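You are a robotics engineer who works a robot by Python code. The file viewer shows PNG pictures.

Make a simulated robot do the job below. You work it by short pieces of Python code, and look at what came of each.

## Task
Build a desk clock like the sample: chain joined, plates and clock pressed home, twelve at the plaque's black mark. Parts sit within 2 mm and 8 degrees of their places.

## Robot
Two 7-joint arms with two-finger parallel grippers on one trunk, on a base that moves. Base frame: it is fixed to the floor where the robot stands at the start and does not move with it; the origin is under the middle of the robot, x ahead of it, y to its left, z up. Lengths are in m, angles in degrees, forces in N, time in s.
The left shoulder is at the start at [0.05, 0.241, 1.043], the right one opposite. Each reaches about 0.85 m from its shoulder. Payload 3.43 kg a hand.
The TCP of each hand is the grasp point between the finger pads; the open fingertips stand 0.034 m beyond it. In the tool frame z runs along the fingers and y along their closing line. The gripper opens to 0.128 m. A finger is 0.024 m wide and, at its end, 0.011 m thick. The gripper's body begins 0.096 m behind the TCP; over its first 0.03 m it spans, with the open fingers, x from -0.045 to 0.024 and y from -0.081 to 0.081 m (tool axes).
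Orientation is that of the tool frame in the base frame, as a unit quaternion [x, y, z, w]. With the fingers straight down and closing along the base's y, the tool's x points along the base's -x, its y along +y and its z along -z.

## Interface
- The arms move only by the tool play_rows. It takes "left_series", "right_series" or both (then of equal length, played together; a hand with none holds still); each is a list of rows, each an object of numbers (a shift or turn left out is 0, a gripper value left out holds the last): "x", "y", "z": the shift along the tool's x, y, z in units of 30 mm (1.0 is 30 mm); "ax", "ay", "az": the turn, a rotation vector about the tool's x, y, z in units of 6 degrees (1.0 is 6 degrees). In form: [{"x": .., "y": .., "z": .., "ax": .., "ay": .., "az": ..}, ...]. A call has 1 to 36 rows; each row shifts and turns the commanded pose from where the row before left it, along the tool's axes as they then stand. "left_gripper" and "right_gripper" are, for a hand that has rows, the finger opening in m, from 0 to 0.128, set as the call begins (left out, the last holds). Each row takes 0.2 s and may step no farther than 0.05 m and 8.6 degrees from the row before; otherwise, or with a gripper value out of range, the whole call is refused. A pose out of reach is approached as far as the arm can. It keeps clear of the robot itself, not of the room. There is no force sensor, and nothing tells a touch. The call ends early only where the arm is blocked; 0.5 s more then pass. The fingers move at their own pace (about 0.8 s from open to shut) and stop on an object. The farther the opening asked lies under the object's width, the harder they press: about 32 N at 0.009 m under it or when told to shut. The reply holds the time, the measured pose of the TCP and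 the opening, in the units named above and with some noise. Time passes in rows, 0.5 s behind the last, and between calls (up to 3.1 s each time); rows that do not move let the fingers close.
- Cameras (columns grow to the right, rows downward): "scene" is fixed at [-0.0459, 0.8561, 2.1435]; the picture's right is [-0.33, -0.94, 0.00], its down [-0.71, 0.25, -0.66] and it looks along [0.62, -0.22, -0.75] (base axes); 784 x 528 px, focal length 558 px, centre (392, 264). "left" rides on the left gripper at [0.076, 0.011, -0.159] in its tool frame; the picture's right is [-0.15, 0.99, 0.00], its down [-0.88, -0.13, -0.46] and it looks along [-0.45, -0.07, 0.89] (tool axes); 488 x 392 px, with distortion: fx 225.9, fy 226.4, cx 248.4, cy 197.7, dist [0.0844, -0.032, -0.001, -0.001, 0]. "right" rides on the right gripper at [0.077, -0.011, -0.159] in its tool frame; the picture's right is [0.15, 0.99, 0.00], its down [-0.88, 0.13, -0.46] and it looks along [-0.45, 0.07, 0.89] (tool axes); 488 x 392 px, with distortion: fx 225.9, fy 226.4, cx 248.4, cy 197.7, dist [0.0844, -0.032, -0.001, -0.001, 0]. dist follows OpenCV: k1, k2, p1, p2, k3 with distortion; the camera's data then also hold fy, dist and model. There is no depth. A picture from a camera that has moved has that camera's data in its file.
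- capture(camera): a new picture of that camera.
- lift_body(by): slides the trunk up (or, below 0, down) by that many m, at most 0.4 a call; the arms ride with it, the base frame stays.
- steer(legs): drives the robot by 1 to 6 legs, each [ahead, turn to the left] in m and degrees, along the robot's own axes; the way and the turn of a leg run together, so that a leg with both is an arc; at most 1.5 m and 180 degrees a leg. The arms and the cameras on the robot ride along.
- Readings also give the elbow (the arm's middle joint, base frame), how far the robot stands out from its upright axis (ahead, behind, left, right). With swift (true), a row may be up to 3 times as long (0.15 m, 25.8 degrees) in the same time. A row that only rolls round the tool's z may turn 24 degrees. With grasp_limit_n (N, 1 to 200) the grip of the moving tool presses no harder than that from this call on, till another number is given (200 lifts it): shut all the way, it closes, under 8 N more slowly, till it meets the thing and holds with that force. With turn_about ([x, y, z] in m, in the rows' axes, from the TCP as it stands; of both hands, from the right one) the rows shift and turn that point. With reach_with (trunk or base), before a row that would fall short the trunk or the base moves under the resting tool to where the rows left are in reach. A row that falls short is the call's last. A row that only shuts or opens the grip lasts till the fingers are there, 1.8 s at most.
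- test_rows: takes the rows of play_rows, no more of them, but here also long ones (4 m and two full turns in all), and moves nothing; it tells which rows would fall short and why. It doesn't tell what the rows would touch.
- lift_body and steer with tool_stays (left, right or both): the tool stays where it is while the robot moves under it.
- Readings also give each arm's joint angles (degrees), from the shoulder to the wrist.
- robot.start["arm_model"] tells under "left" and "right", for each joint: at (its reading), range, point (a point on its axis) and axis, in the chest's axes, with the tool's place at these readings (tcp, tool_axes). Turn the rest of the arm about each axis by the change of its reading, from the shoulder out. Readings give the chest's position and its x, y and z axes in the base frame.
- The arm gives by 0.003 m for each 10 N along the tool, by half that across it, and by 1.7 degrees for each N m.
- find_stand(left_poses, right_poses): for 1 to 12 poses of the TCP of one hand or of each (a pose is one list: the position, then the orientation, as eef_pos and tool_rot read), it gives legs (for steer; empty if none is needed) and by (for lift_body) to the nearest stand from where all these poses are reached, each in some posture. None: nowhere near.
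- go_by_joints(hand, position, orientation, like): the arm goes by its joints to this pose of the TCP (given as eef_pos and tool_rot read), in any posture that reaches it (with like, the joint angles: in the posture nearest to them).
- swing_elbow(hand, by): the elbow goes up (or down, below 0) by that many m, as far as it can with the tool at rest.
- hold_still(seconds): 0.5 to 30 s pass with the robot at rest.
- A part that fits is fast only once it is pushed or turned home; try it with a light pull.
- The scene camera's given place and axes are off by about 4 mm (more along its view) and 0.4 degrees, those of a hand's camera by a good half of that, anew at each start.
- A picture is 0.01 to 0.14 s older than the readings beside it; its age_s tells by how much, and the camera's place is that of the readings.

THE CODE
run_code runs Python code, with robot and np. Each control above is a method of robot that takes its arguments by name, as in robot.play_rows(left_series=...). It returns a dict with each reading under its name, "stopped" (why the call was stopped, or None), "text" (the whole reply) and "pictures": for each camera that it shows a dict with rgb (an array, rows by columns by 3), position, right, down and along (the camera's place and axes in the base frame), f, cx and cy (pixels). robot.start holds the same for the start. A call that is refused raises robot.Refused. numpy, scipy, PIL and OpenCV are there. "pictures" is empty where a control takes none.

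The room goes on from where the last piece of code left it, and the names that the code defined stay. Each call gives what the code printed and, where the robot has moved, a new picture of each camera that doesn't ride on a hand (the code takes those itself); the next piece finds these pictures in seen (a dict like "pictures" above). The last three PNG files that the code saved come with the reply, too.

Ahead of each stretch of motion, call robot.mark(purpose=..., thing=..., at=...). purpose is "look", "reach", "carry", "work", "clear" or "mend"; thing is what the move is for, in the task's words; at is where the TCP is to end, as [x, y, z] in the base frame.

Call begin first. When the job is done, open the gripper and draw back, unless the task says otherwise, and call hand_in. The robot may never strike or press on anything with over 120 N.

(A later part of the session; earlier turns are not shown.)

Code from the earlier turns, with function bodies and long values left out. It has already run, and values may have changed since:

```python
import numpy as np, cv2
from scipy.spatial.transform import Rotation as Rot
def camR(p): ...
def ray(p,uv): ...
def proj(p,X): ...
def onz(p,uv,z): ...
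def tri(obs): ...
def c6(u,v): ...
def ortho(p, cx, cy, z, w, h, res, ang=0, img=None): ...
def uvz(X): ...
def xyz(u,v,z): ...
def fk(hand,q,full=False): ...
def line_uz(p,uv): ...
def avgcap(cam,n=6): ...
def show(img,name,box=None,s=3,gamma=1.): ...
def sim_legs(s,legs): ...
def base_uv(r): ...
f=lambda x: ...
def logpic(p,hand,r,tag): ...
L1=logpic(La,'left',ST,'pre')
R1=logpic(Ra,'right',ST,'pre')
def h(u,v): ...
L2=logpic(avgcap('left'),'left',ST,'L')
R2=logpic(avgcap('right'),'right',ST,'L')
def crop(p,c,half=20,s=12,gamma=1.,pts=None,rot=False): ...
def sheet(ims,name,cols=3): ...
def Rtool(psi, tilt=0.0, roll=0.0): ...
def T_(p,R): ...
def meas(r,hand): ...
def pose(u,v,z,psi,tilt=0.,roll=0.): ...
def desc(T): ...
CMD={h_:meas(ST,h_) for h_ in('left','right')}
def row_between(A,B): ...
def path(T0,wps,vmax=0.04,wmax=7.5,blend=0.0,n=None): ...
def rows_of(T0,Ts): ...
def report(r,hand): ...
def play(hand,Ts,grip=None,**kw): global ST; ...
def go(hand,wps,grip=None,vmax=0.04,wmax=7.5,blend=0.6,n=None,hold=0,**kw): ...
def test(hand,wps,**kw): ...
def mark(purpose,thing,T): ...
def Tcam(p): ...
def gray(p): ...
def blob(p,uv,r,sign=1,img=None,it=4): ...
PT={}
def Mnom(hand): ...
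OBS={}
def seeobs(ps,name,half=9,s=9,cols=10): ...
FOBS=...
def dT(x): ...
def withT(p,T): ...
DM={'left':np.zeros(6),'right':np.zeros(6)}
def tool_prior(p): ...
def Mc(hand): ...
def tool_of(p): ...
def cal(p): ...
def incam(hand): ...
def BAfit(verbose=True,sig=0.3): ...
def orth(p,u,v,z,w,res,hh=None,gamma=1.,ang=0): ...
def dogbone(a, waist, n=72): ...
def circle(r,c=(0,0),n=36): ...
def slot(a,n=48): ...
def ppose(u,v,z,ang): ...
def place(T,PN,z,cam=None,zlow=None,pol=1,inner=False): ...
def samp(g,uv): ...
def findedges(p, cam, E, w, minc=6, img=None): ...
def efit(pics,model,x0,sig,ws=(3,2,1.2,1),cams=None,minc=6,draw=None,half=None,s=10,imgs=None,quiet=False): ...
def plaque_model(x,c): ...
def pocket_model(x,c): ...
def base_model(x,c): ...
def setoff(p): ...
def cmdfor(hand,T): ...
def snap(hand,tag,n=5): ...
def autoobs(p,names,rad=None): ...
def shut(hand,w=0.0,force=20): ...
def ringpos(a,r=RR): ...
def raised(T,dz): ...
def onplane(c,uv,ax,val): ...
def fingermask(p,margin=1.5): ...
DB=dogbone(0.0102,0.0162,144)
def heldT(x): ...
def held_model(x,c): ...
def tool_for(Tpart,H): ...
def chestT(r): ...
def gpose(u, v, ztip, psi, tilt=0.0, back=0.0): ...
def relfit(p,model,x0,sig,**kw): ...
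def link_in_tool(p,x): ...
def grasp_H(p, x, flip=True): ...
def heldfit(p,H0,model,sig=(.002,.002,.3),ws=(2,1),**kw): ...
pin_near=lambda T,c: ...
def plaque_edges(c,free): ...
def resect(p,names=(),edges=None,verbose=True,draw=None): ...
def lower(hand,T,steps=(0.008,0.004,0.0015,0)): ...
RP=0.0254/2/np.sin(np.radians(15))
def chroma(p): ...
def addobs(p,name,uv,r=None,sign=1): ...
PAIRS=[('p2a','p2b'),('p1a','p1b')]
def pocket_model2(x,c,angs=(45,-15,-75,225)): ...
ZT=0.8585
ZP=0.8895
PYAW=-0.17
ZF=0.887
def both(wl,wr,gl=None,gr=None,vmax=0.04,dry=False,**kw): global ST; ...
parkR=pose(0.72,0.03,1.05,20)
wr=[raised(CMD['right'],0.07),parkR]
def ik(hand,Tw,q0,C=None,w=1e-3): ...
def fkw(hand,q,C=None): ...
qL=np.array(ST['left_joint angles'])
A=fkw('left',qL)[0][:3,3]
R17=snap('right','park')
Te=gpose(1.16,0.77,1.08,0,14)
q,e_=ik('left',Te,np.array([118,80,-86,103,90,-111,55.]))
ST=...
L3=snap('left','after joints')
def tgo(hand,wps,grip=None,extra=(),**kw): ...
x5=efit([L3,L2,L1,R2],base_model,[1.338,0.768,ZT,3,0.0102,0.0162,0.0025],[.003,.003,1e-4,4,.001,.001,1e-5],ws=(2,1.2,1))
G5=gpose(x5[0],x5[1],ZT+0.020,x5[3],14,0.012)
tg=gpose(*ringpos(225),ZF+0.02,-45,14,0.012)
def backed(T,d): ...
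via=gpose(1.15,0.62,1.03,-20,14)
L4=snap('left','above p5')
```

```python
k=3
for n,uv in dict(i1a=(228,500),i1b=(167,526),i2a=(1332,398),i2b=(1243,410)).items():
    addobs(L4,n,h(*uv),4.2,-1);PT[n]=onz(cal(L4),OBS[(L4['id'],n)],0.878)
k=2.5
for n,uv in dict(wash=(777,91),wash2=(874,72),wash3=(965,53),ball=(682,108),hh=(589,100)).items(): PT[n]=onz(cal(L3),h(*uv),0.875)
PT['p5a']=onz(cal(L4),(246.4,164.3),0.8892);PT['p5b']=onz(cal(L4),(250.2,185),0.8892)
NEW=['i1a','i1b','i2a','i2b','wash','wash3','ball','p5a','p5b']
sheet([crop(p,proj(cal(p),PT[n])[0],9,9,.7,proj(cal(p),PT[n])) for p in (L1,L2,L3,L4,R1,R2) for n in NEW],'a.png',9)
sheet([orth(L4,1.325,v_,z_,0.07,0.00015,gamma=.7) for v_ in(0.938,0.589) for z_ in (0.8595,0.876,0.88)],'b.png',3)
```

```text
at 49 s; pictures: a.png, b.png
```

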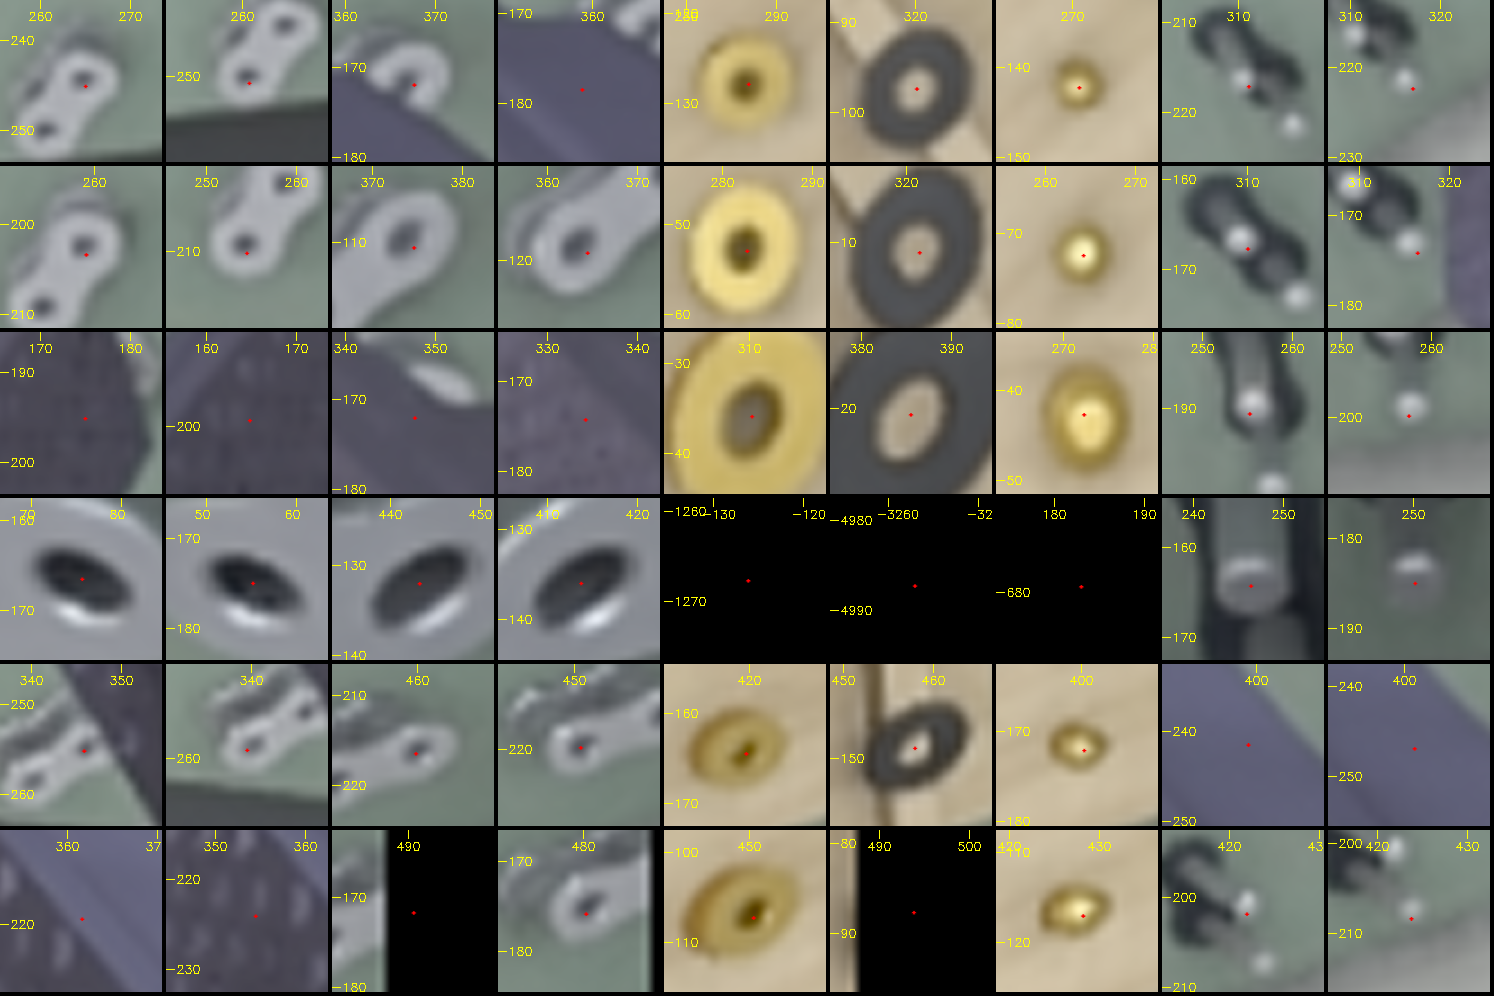

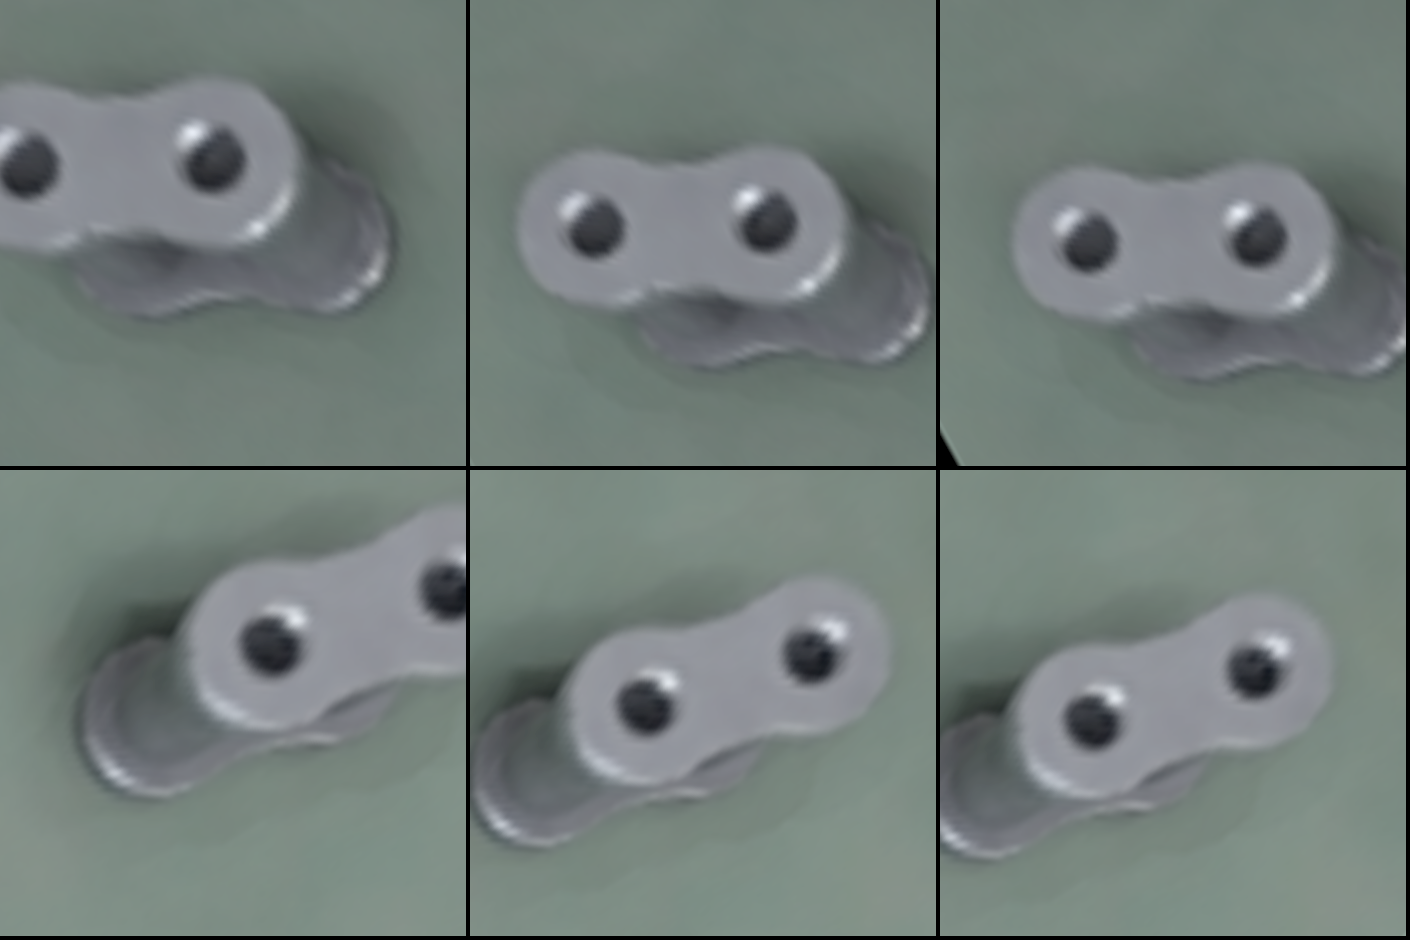

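```python
def ob(p,n,sign=1,rad=0.004):
    c=cal(p);uv=proj(c,PT[n])[0];X=(PT[n]-c['position'])@camR(c);addobs(p,n,uv,max(1.3,rad*226/X[2]),sign)
for p in (L1,L2,L3,R1): ob(p,'wash3',1,0.005)
for p in (L1,L2,L3): ob(p,'wash',-1,0.004)
for p in (L1,L2,L3,R2): ob(p,'p5a');ob(p,'p5b')
OBS[(L4['id'],'p5a')]=np.array([246.4,163.8]);OBS[(L4['id'],'p5b')]=np.array([250.2,184.6])
for p in (L1,L2): ob(p,'i1a',-1);ob(p,'i1b',-1)
ob(L2,'i2a',-1);ob(L2,'i2b',-1)
PAIRS+=[('p5a','p5b'),('i1a','i1b'),('i2a','i2b')]
FOBS['left']+=[(.0297,1,-1,(229.0,168.7)),(.0297,1,1,(263.0,163.5))]
BAfit(2)
xx=efit([L4],base_model,[*x5[:2],ZT,*x5[3:]],[.003,.003,1e-5,4,.001,.001,1e-5],ws=(3,2,1.2,1))
xx2=efit([L4,L3,L2,L1,R2],base_model,xx,[.003,.003,.003,4,.001,.001,1e-5],ws=(2,1.2,1))
setoff(L4)
```

```text
DM L [ 1.2889 -1.0195  1.3015  0.0999 -0.1049  0.0435] [0.4332 0.4674 0.6734 0.1041 0.0844 0.0827]
DM R [ 0.5883  0.8384  6.8715 -0.1778  0.3516  0.6064] [0.3918 0.3737 0.6374 0.0792 0.0821 0.0798] hw,pitch [0.0117 0.0256]
0 n 10 rms 0.09 [-0.19 -0.07 -0.05  0.02 -0.02 -0.04] []
1 n 8 rms 0.10 [-0.09  0.48 -0.   -0.01 -0.01 -0.04] []
2 n 16 rms 0.08 [ 0.42  0.13 -0.03 -0.02  0.02  0.06] []
3 n 10 rms 0.10 [ 0.5   0.43 -0.05 -0.05  0.02  0.01] []
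4 n 7 rms 0.14 [-0.17 -0.55 -0.35  0.04 -0.01  0.05] []
5 n 3 rms 0.10 [ 0.24 -1.   -0.14  0.02  0.01 -0.01] []
6 n 3 rms 0.19 [ 0.9  -0.32  0.17 -0.02 -0.    0.05] []
8 n 3 rms 0.13 [-1.01  0.1  -0.24  0.01 -0.02 -0.  ] []
9 n 3 rms 0.12 [-0.4   0.04 -0.04  0.    0.    0.04] []
10 n 2 rms 0.09 [ 0.82 -0.78 -0.08  0.01  0.01 -0.03] []
11 n 3 rms 0.04 [ 0.04 -0.05 -0.01  0.    0.   -0.01] []
12 n 3 rms 0.02 [ 0.11 -0.09  0.07  0.01 -0.   -0.  ] []
13 n 2 rms 0.16 [ 0.28 -0.05  0.09  0.    0.    0.  ] []
15 n 3 rms 0.12 [ 0.09  0.56  0.31 -0.02  0.   -0.02] []
16 n 2 rms 0.04 [-0.04  0.57 -0.02 -0.01  0.    0.01] []
17 n 3 rms 0.08 [ 0.83  0.13  0.33 -0.01  0.01 -0.02] []
19 n 4 rms 0.10 [ 0.08 -0.45 -0.13  0.01  0.    0.01] []
20 n 6 rms 0.06 [ 1.69  0.16  0.12  0.    0.01 -0.02] []
fing [ 0.2 -0.2  0.8  0.5 -0.3  0.4 -0.3 -0.   0.5 -0.3 -0.4  0.1] [ 0.1  0.4  0.1  0.   0.1 -0.1 -0.7 -0.6  0.8  0.3 -0.4 -0.2 -0.5  1.7  1.2  0.3 -0.3 -0.1]
sFL [0.8218 0.3772 0.8746] [0.35 0.37 0.69]
sBL [0.9913 0.3764 0.8746] [0.4  0.39 0.69]
sBR [0.9903 0.2069 0.8746] [0.54 0.48 0.7 ]
sFR [0.8212 0.2076 0.8746] [0.49 0.51 0.7 ]
p2b [0.9067 0.472  0.889 ] [0.36 0.36 0.76]
p2a [0.9172 0.4953 0.8891] [0.37 0.37 0.76]
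p1b [0.9789 0.4919 0.8892] [0.35 0.38 0.8 ]
p1a [0.9757 0.5174 0.8892] [0.36 0.39 0.8 ]
i1a [1.32   0.6009 0.8794] [1.37 0.88 1.61]
i1b [1.3275 0.5765 0.8794] [1.37 0.93 1.6 ]
i2a [1.3214 0.951  0.8793] [0.88 1.09 1.46]
i2b [1.3221 0.9255 0.8793] [0.87 1.06 1.47]
wash [1.094  0.8704 0.8769] [0.67 0.82 3.07]
wash3 [1.0945 0.9654 0.8756] [0.73 0.96 1.81]
p5a [1.3269 0.7672 0.8899] [1.14 0.67 1.51]
p5b [1.3525 0.7687 0.8899] [1.2 0.7 1.5]
fit [1.3404 0.7679 0.8585 3.0612 0.0101 0.0159 0.0025] sd [0.0001 0.0001 0.     0.2659 0.0001 0.0002 0.    ] n 67 med px 0.07
fit [1.3399 0.7679 0.8595 3.1266 0.01   0.016  0.0025] sd [0.0002 0.     0.0002 0.2106 0.     0.0001 0.    ] n 335 med px 0.09
off [-1.4   0.12 -0.25] [-0.12  0.43 -0.22]
at 49 s; pictures: none, as the robot has not moved
```

```python
ZT=0.859
G5=gpose(1.3401,0.7679,ZT+0.020,3.1,14,0.012)
tgo('left',cmdfor('left',G5),vmax=0.018)
L5=snap('left','at p5')
xx=efit([L5],base_model,[1.3401,0.7679,ZT,3.1,0.0101,0.016,0.0025],[.003,.003,1e-5,4,.001,.001,1e-5],ws=(3,2,1.2,1),draw='b.png',half=35,s=14)
H0=grasp_H(L5,xx);print(H0,(H0@[0,0,0.02,1])[:3]*1000)
```

```text
4 every row is in reach
left t 50.6 meas [ 1.3366  0.7676  0.8992  3.3917 14.3351 -0.0793] | meas-cmd mm [ 0.4  0.1 -1.4] deg [ 0.09 -0.1  -0.18] grip 0.0297 q [66.4, 59.4, -56.3, 57.2, 65.5, -82.1, 32.0] chest z 1.1699 stopped None
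   ["left joints allow a turn about the tool's z of: [200.0, -140.0]"]
fit [1.3413 0.769  0.859  3.3754 0.0099 0.0158 0.0025] sd [0.0001 0.0001 0.     0.2529 0.0001 0.0002 0.    ] n 67 med px 0.12
[[ 0.969  -0.0013 -0.2469  0.0051]
 [-0.0018 -1.     -0.0015  0.0007]
 [-0.2469  0.0019 -0.969   0.0405]
 [ 0.      0.      0.      1.    ]] [ 0.1796  0.6831 21.1538]
at 51 s; pictures: scene, b.png
```

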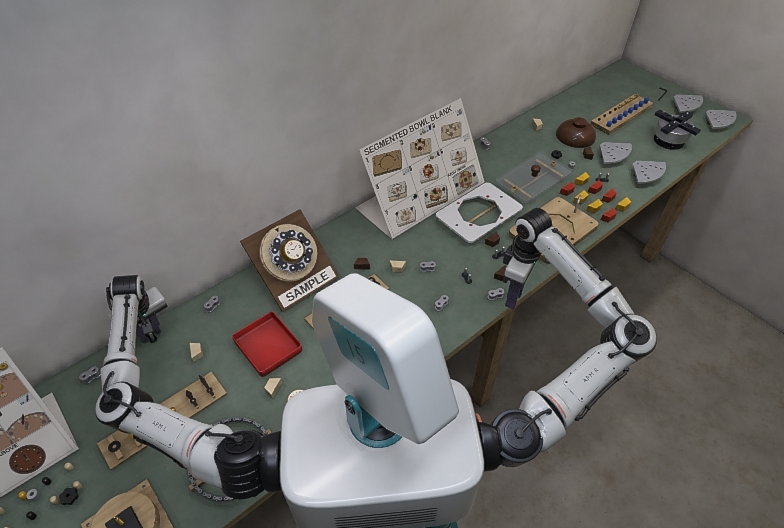

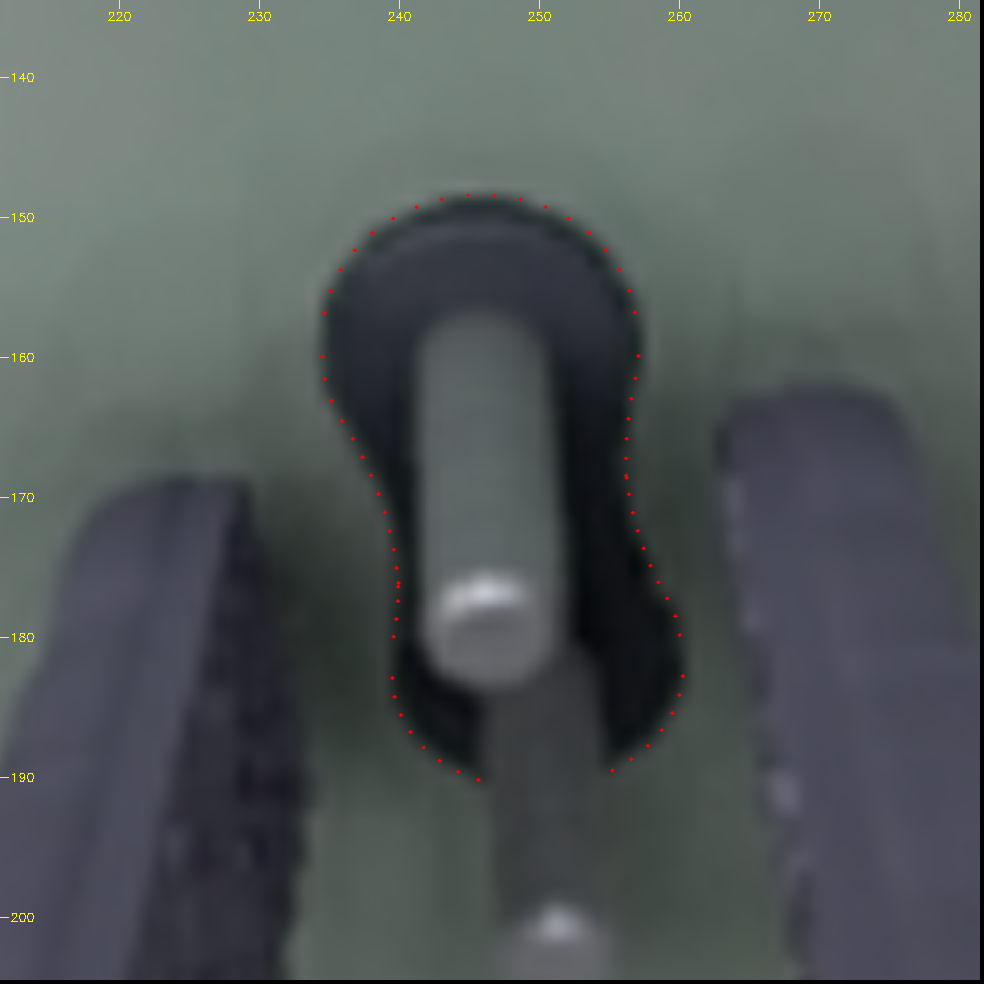

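```python
shut('left',force=14)
L6=snap('left','hold p5');H=heldfit(L6,H0,pin_near)
TP=ppose(*ringpos(225),ZF-0.0005,-45+PYAW+180);tg=tool_for(TP,H);print(desc(tg))
mark('carry','pin link',tg)
up=raised(backed(CMD['left'],0.03),0.05)
via=gpose(1.13,0.60,0.975,-20,14)
tgo('left',[up,via,raised(tg,0.06),raised(tg,0.013)],extra=[tg],vmax=0.04)
L7=snap('left','hover 225');show(L7['rgb'],'a.png',None,3)
H2=heldfit(L7,H,pin_near)
sheet([crop(p,(247,175),(25,35),10,.7) for p in (L5,L6,L7)],'b.png',3)
```

```text
left t 52.3 meas [ 1.3365  0.7679  0.8992  3.3917 14.3351 -0.0793] | meas-cmd mm [ 0.3  0.4 -1.4] deg [ 0.09 -0.1  -0.18] grip 0.0067 q [66.3, 59.5, -56.3, 57.3, 65.5, -82.1, 32.0] chest z 1.1699 stopped None
   ["left joints allow a turn about the tool's z of: [200.0, -140.0]"]
fit [-0.0004  0.0007  0.0032] sd [0.0001 0.0001 0.2999] n 48 med px 0.11
[  0.869    0.2624   0.927  -45.2522  14.2955  -0.0883]
23 every row is in reach
left t 57.1 meas [  0.8684   0.2615   0.9422 -44.9808  14.4012  -0.3869] | meas-cmd mm [-0.6 -0.9  2.2] deg [ 0.27  0.11 -0.3 ] grip 0.0067 q [82.6, -1.4, -82.0, 85.3, 68.0, -93.3, 74.0] chest z 1.1723 stopped None
   ["left joints allow a turn about the tool's z of: [250.0, -110.0]"]
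fit [ 0.0003 -0.     -0.0002] sd [0.0001 0.0001 0.2998] n 43 med px 0.12
at 57 s; pictures: scene, a.png, b.png
```

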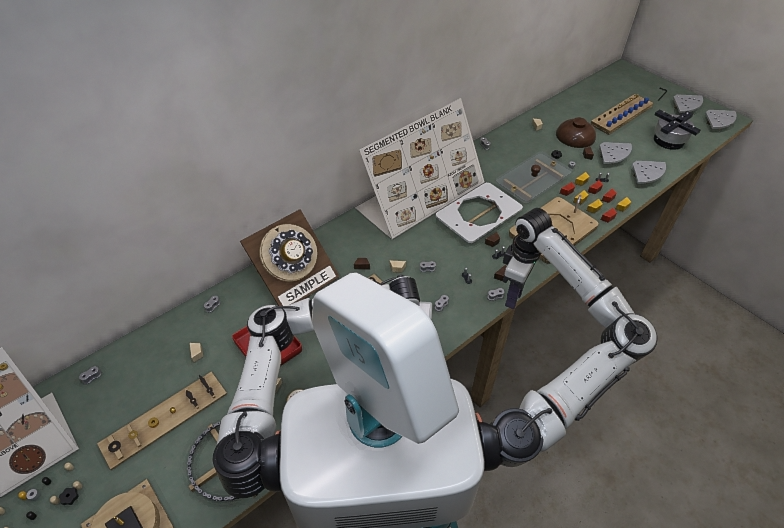

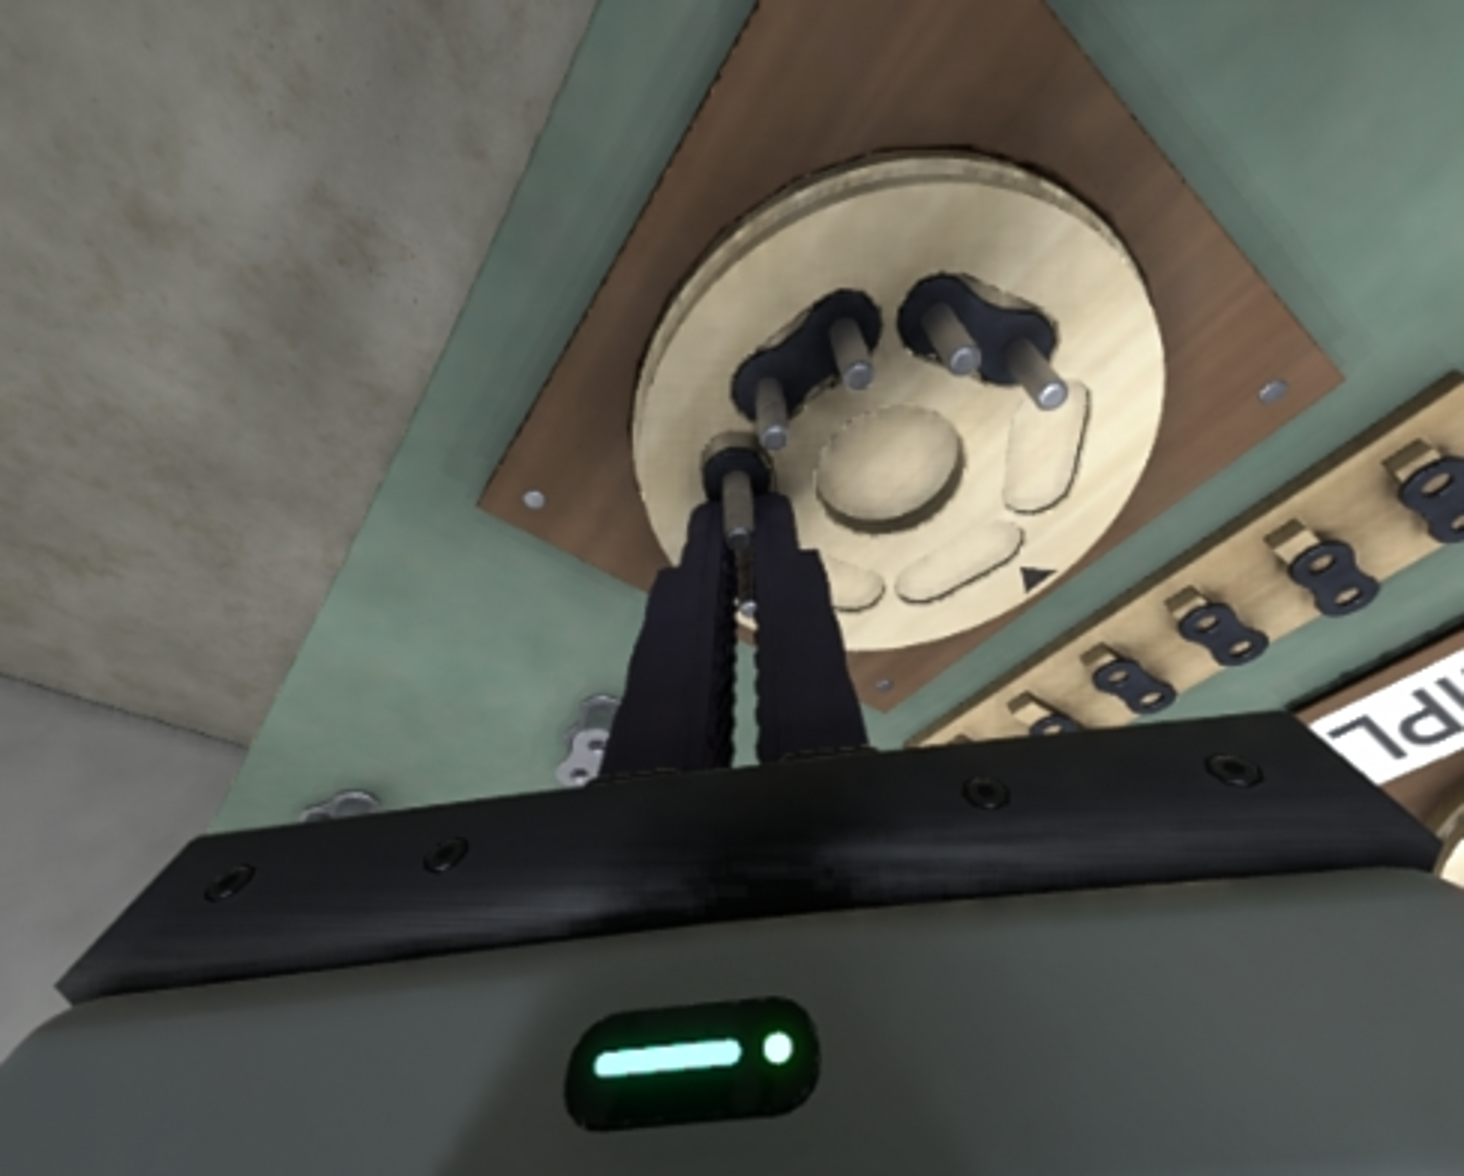

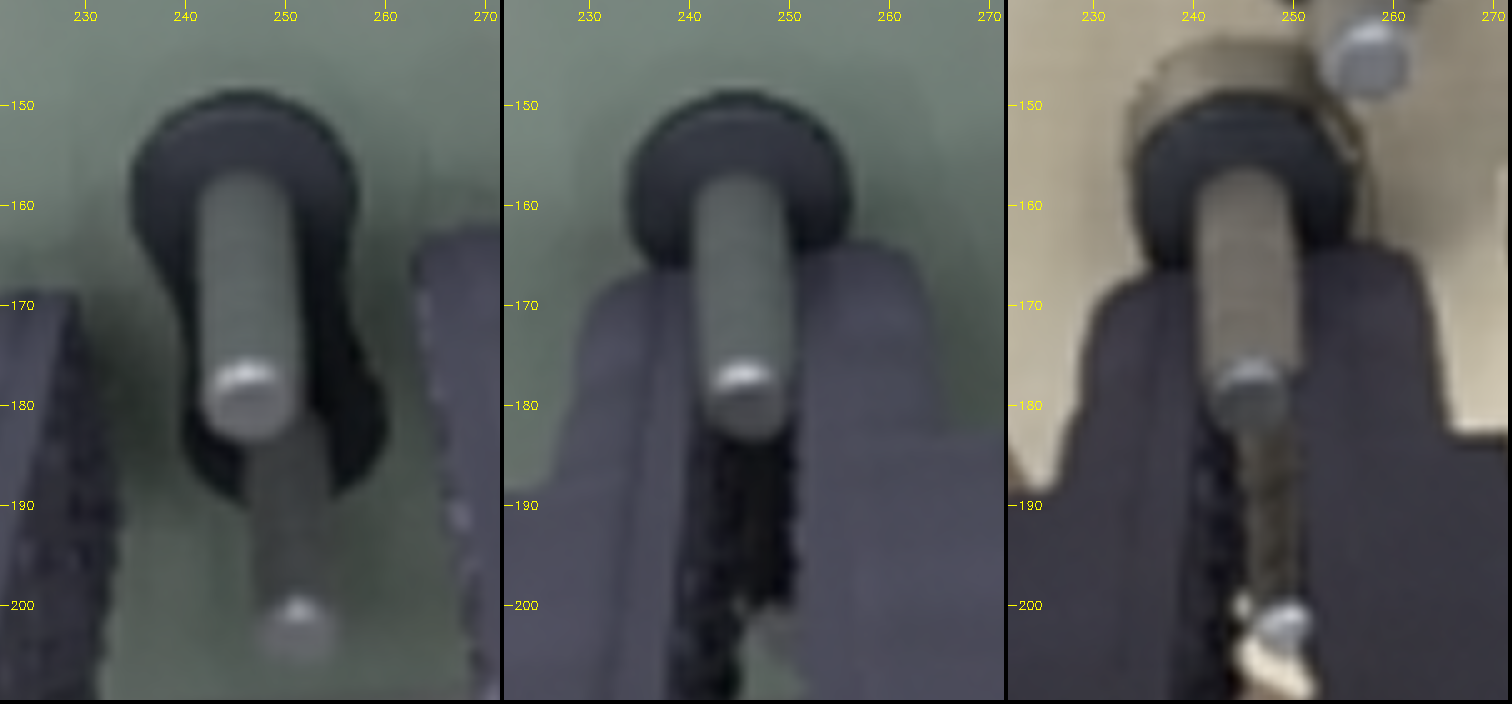

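```python
autoobs(L7,['sBL','sBR','sFR']);BAfit(0);print(DM['left']*np.r_[[1000]*3,[57.3]*3])
FREE=['hole',45,-15,-75]
resect(L7,['sBL','sBR','sFR'],lambda c:plaque_edges(c,FREE),draw='a.png');setoff(L7)
H0=grasp_H(L5,efit([L5],base_model,xx,[.003,.003,1e-5,4,.001,.001,1e-5],ws=(1.2,1),quiet=True))
H=heldfit(L6,H0,pin_near);H2=heldfit(L7,H,pin_near);Hm=H.copy();Hm[:3,3]=(H[:3,3]+H2[:3,3])/2
tg=tool_for(TP,Hm);print(desc(tg))
lower('left',tg)
L8=snap('left','seat 225');resect(L8,['sBL','sBR','sFR'],lambda c:plaque_edges(c,FREE));print(desc(tool_of(L8)),uvz((tool_of(L8)@Hm)[:3,3]),ringpos(225))
sheet([crop(L8,(246,165),(40,35),14,.7)],'b.png',1)
```

```text
[ 1.1885 -1.0264  1.0066  0.1002 -0.083   0.0263]
resect [ 1.7  0.1 -1.9  0.7 -0.5  0.3] pts ['sBL', 'sBR', 'sFR'] [-0.6  0.4 -0.1 -0.   0.2  0.3] edges 254 med 0.36
off [-1.15  1.67  2.61] [-0.38  0.19  0.1 ]
fit [-0.0004  0.0007  0.0032] sd [0.0001 0.0001 0.2999] n 48 med px 0.10
fit [ 0.0003 -0.     -0.0001] sd [0.0001 0.0001 0.2998] n 43 med px 0.13
[  0.8692   0.2623   0.927  -45.2771  14.2955  -0.0883]
left t 58.1 meas [  0.8693   0.262    0.9294 -45.6259  14.4415   0.0576] | meas-cmd mm [-1.1  1.4  5. ] deg [-0.15  0.28 -0.27] grip 0.0067 q [81.4, -1.7, -83.1, 84.4, 66.8, -92.2, 73.2] chest z 1.1724 stopped None
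   ["left joints allow a turn about the tool's z of: [250.0, -120.0]"]
resect [ 0.9  0.2 -0.5  0.6 -0.1  0.5] pts ['sBL', 'sBR', 'sFR'] [-0.6  0.4 -0.1  0.   0.3  0.3] edges 256 med 0.42
[  0.8686   0.2624   0.9298 -45.7124  14.5297  -0.0976] [0.8723 0.2585 0.8892] [0.8728 0.2585]
at 58 s; pictures: scene, a.png, b.png
```

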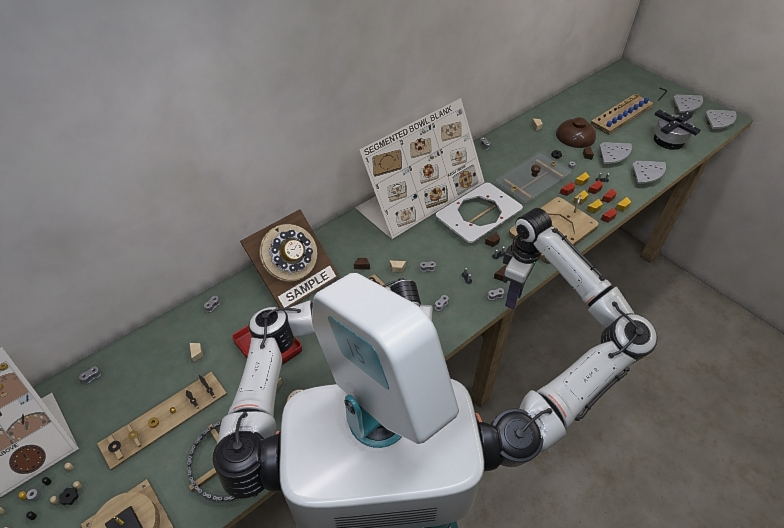

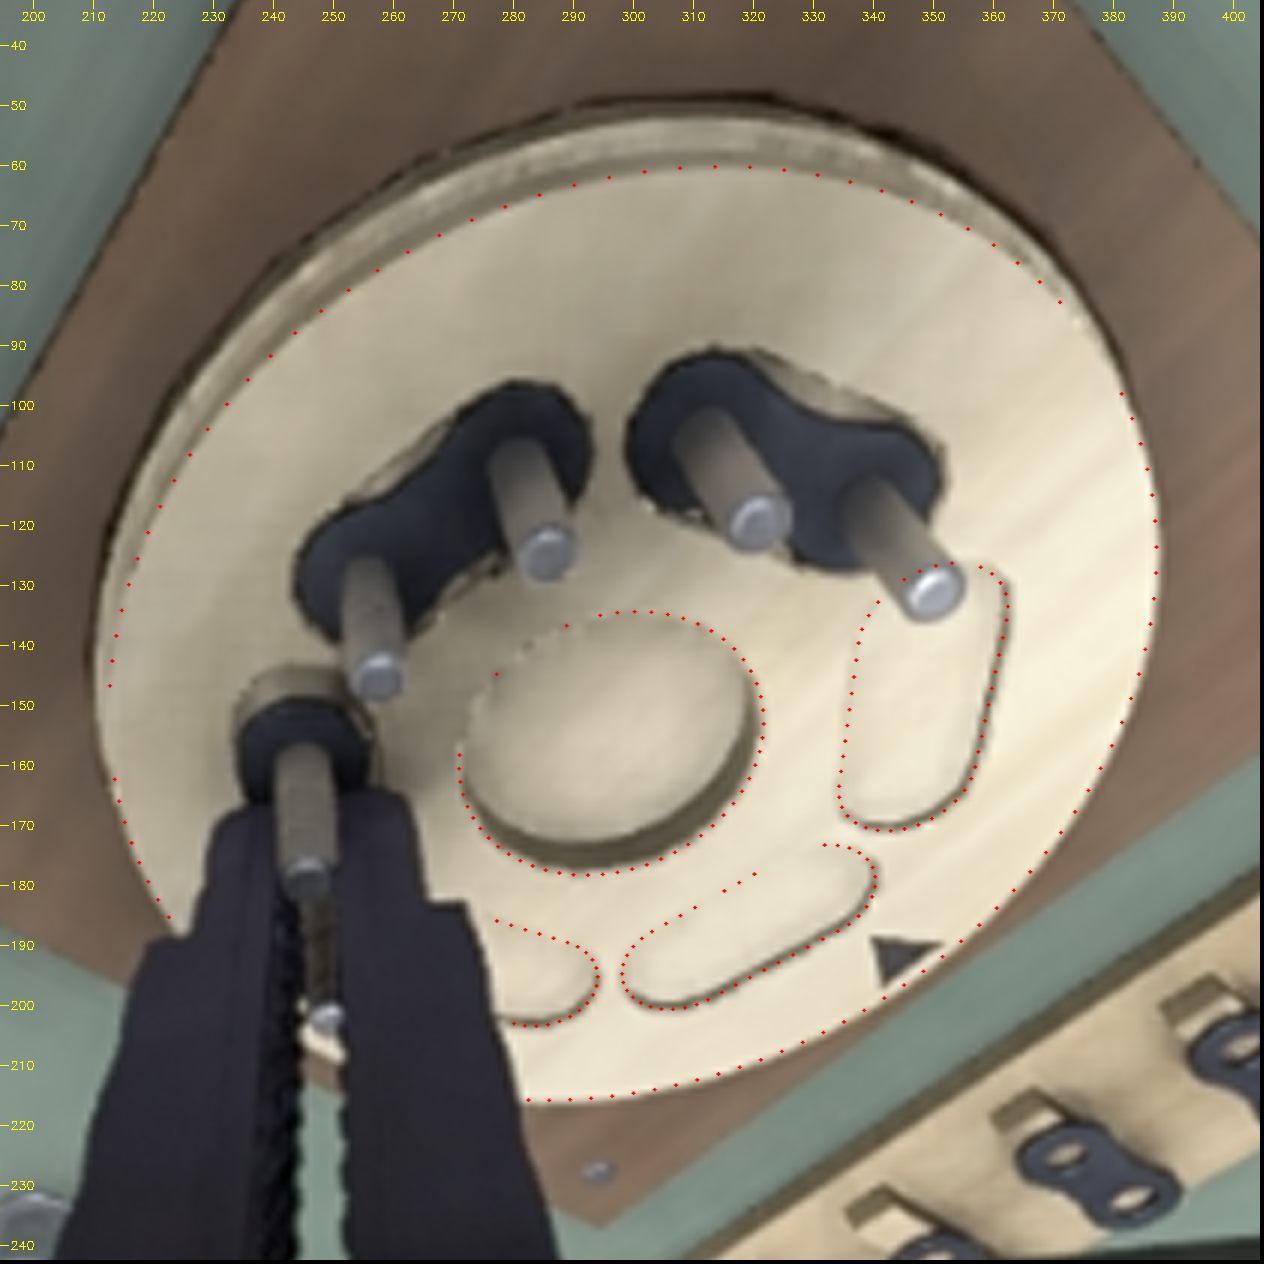

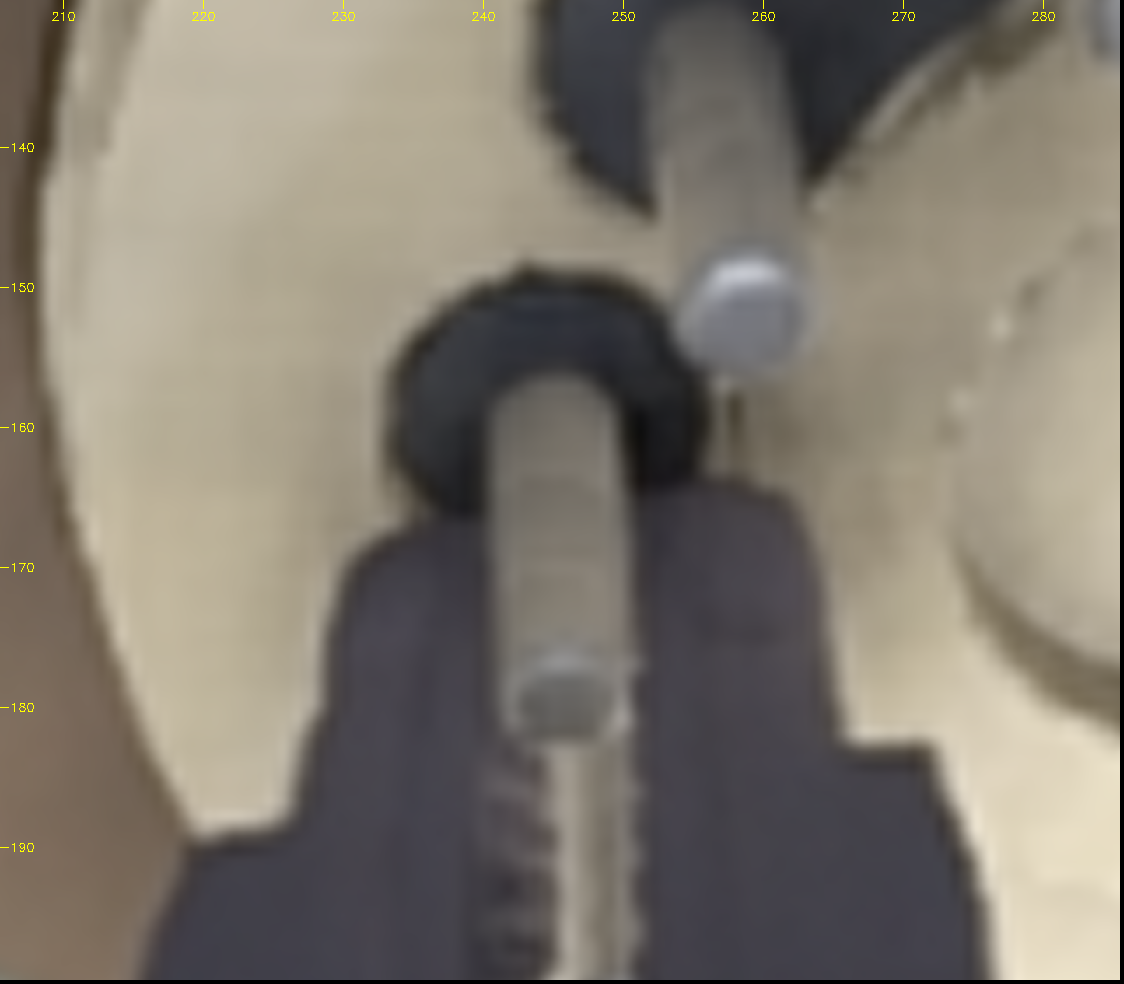

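```python
def pk(x,c): 
    E=place(ppose(x[0],x[1],ZP-.0003,135+PYAW),slot(x[2],96),0,pol=2);P_=slot(0.01,96)[0];return E[P_[:,0]>0.0135]
xq=efit([L7],pk,[*ringpos(225),0.0105],[.002,.002,.001],ws=(1.5,1),minc=3,draw='a.png',half=22,s=20);print(ringpos(225))
for p in (L7,L8):
    T=tool_of(p)@Hm;print(uvz((T@[0.0127,0,0,1])[:3]),uvz((T@[-0.0127,0,0,1])[:3]))
print(ringpos(210,RP),ringpos(240,RP))
c=cal(L8);E=place(ppose(*ringpos(225),ZP,135+PYAW),slot(0.0105,96),0)
sheet([crop(L8,(246,165),(22,22),20,.6,proj(c,E[:,:3])),crop(L8,(246,165),(22,22),20,.6,proj(incam('left'),place(Hm,DB,0.0025,incam('left'),0.)[:,:3]))],'b.png',2)
```

```text
fit [0.8724 0.2581 0.01  ] sd [0.0002 0.0002 0.0002] n 29 med px 0.20
[0.8728 0.2585]
[0.8624 0.269  0.9021] [0.8803 0.251  0.9022]
[0.8634 0.2676 0.8892] [0.8812 0.2494 0.8893]
[0.8638 0.2675] [0.8817 0.2495]
at 58 s; pictures: a.png, b.png
```

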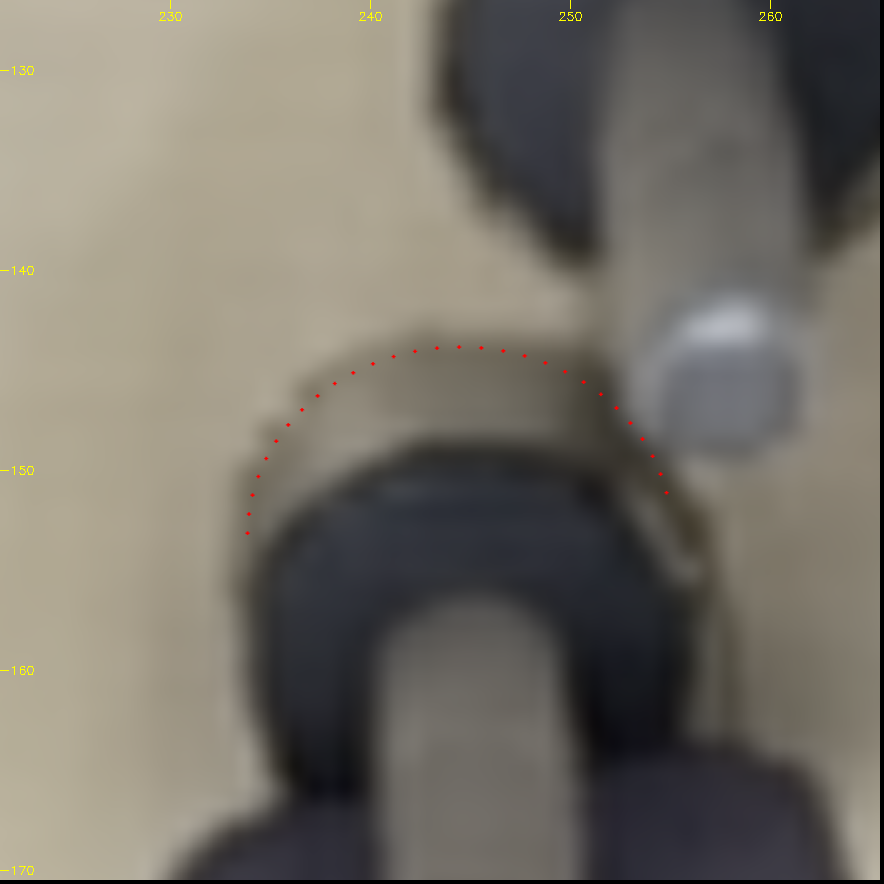

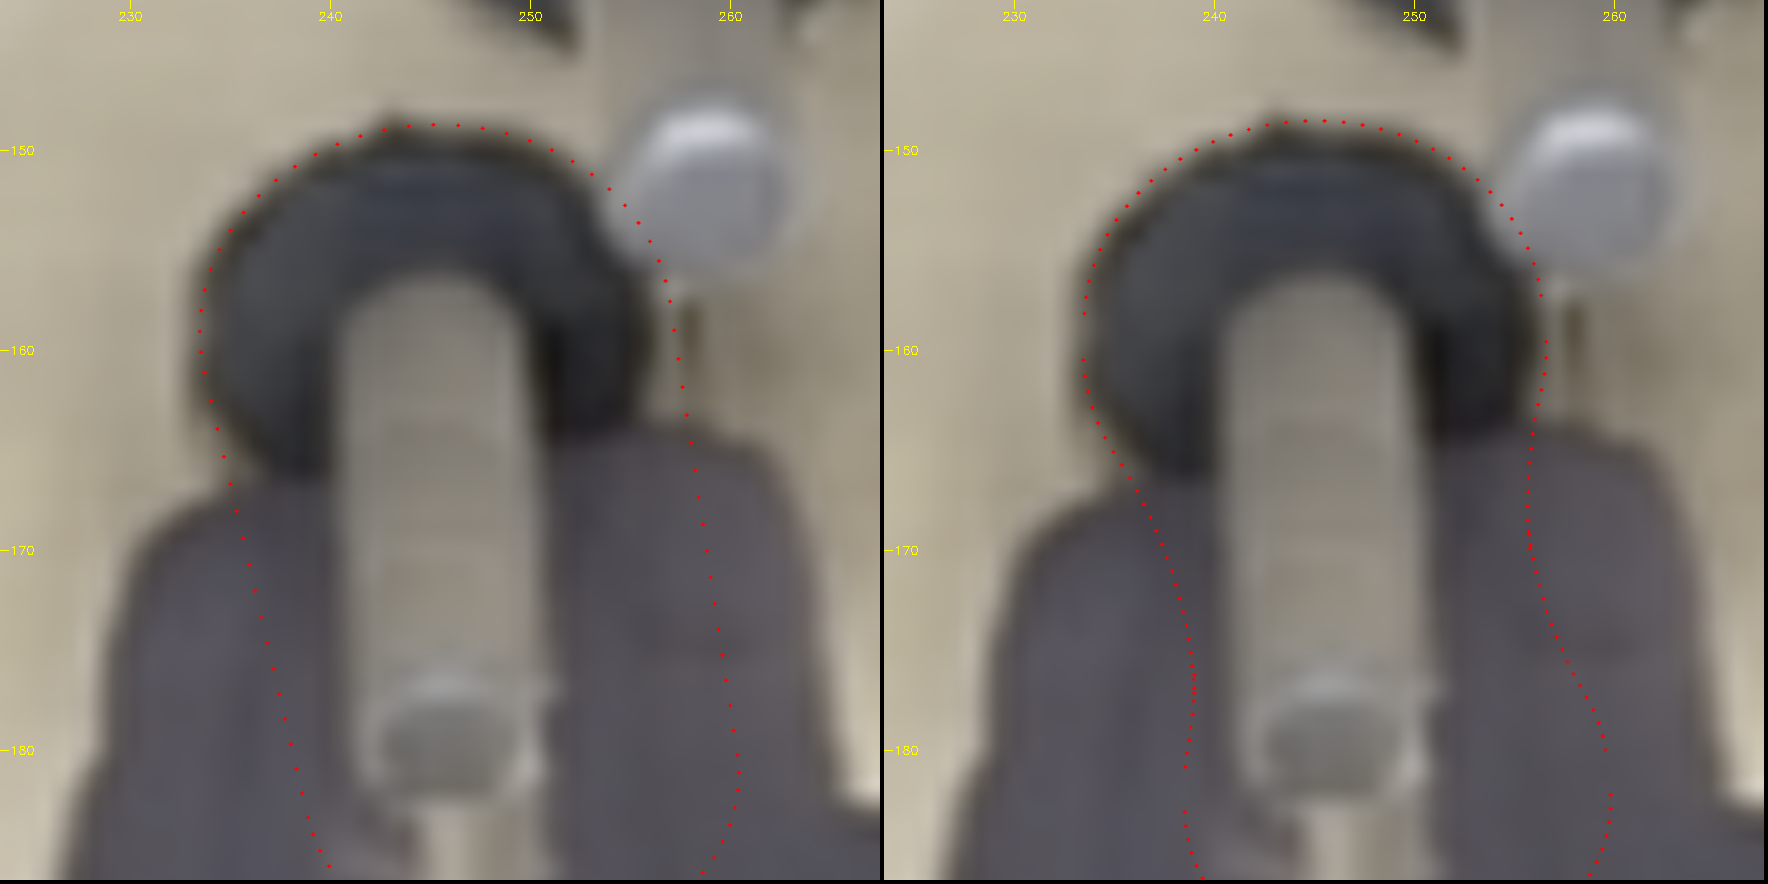

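```python
C=CMD['left']@T_([0,0.0006,0],np.eye(3));C[:3,:3]=Rot.from_euler('z',np.radians(0.4)).as_matrix()@C[:3,:3]
play('left',[C])
L9=snap('left','seat 225 b');resect(L9,['sBL','sBR','sFR'],lambda c:plaque_edges(c,FREE));print(desc(tool_of(L9)),uvz((tool_of(L9)@Hm)[:3,3]),ringpos(225))
sheet([crop(p,(246,170),(22,28),16,.6) for p in (L8,L9)],'b.png',2)
```

```text
left t 58.4 meas [  0.8695   0.2618   0.9294 -45.2622  14.0794   0.0526] | meas-cmd mm [-1.2  0.8  5. ] deg [-0.19 -0.08 -0.28] grip 0.0067 q [81.4, -1.8, -82.9, 84.0, 67.1, -92.4, 73.3] chest z 1.1723 stopped None
   ["left joints allow a turn about the tool's z of: [250.0, -120.0]"]
resect [ 1.3 -0.1 -0.8  0.7 -0.2  0.4] pts ['sBL', 'sBR', 'sFR'] [-0.5  0.3 -0.2  0.1  0.4  0.3] edges 256 med 0.41
[  0.8688   0.2621   0.9298 -45.2874  14.1805  -0.0938] [0.8723 0.2584 0.8892] [0.8728 0.2585]
at 58 s; pictures: scene, b.png
```

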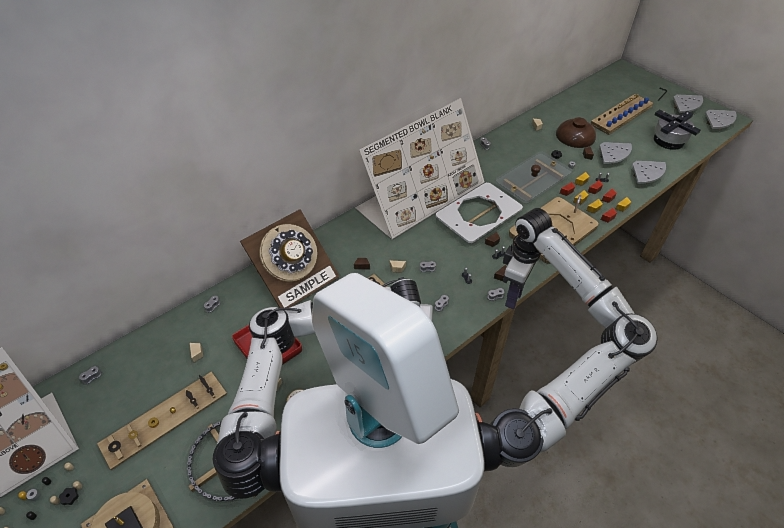

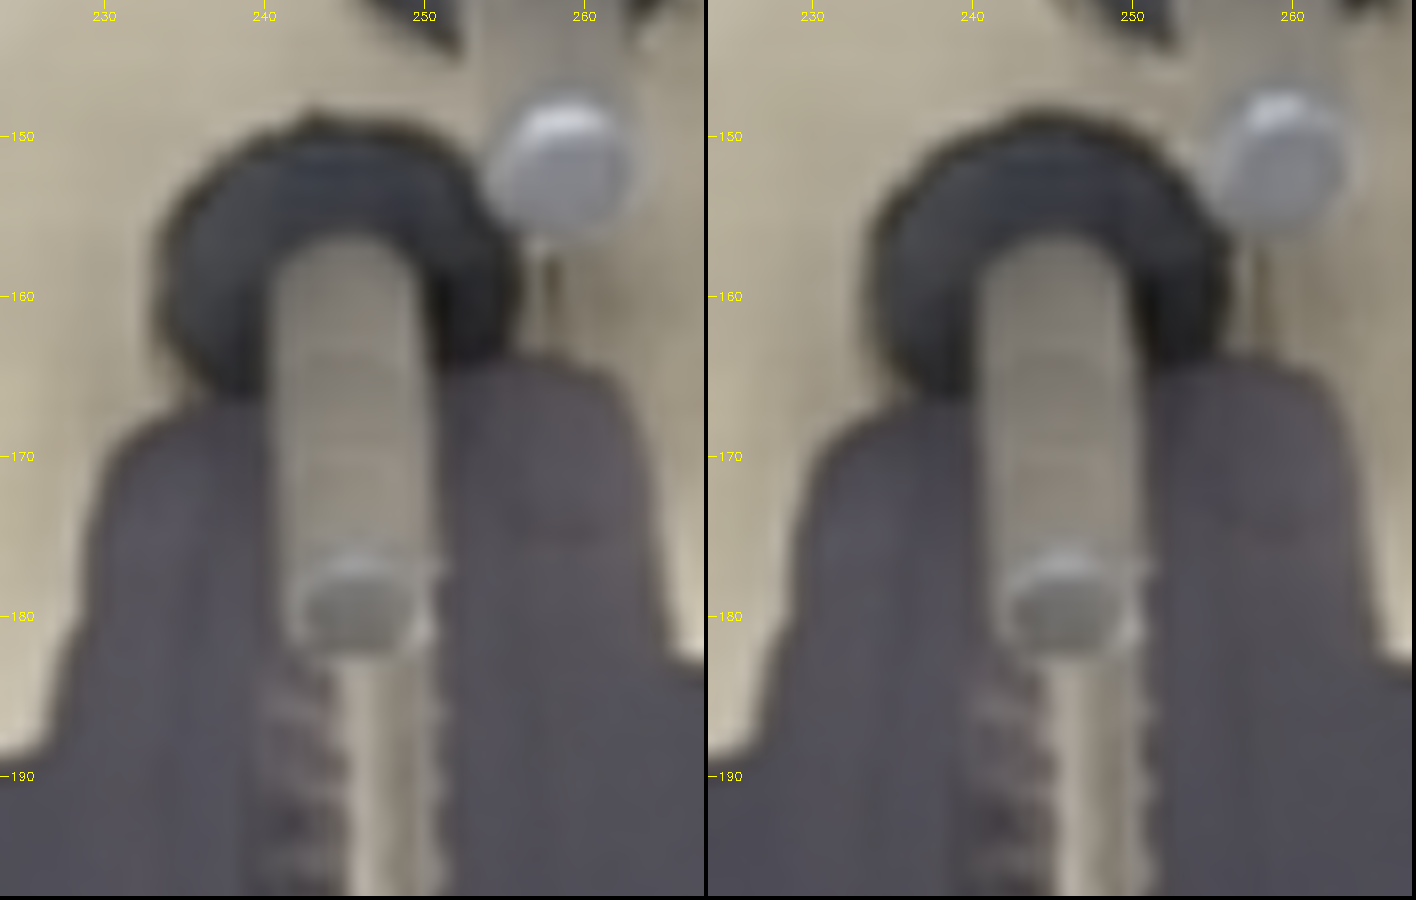

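```python
mark('clear','pin link',raised(CMD['left'],0.06))
play('left',[raised(CMD['left'],0.002)],grip=0.03,grasp_limit_n=20)
L10=snap('left','released 225');print(ST['left_grip_width'])
resect(L10,['sBL','sBR','sFR'],lambda c:plaque_edges(c,FREE));print(desc(tool_of(L10)))
show(L10['rgb'],'b.png',(210,85,370,225),9,.7)
```

```text
left t 59.0 meas [  0.8693   0.2615   0.9257 -45.2653  14.1906   0.0769] | meas-cmd mm [-1.5  0.5 -0.7] deg [-0.19  0.03 -0.25] grip 0.0295 q [81.3, -1.6, -83.0, 84.4, 66.9, -92.3, 73.4] chest z 1.1722 stopped None
   ["left joints allow a turn about the tool's z of: [250.0, -120.0]"]
0.0295
resect [ 0.6  1.1 -3.6  0.4 -0.5  2.1] pts ['sBL', 'sFR'] [-0.7  0.3  0.2  0.4] edges 230 med 0.38
[  0.8696   0.263    0.9285 -45.297   14.14    -0.0882]
at 59 s; pictures: scene, b.png
```

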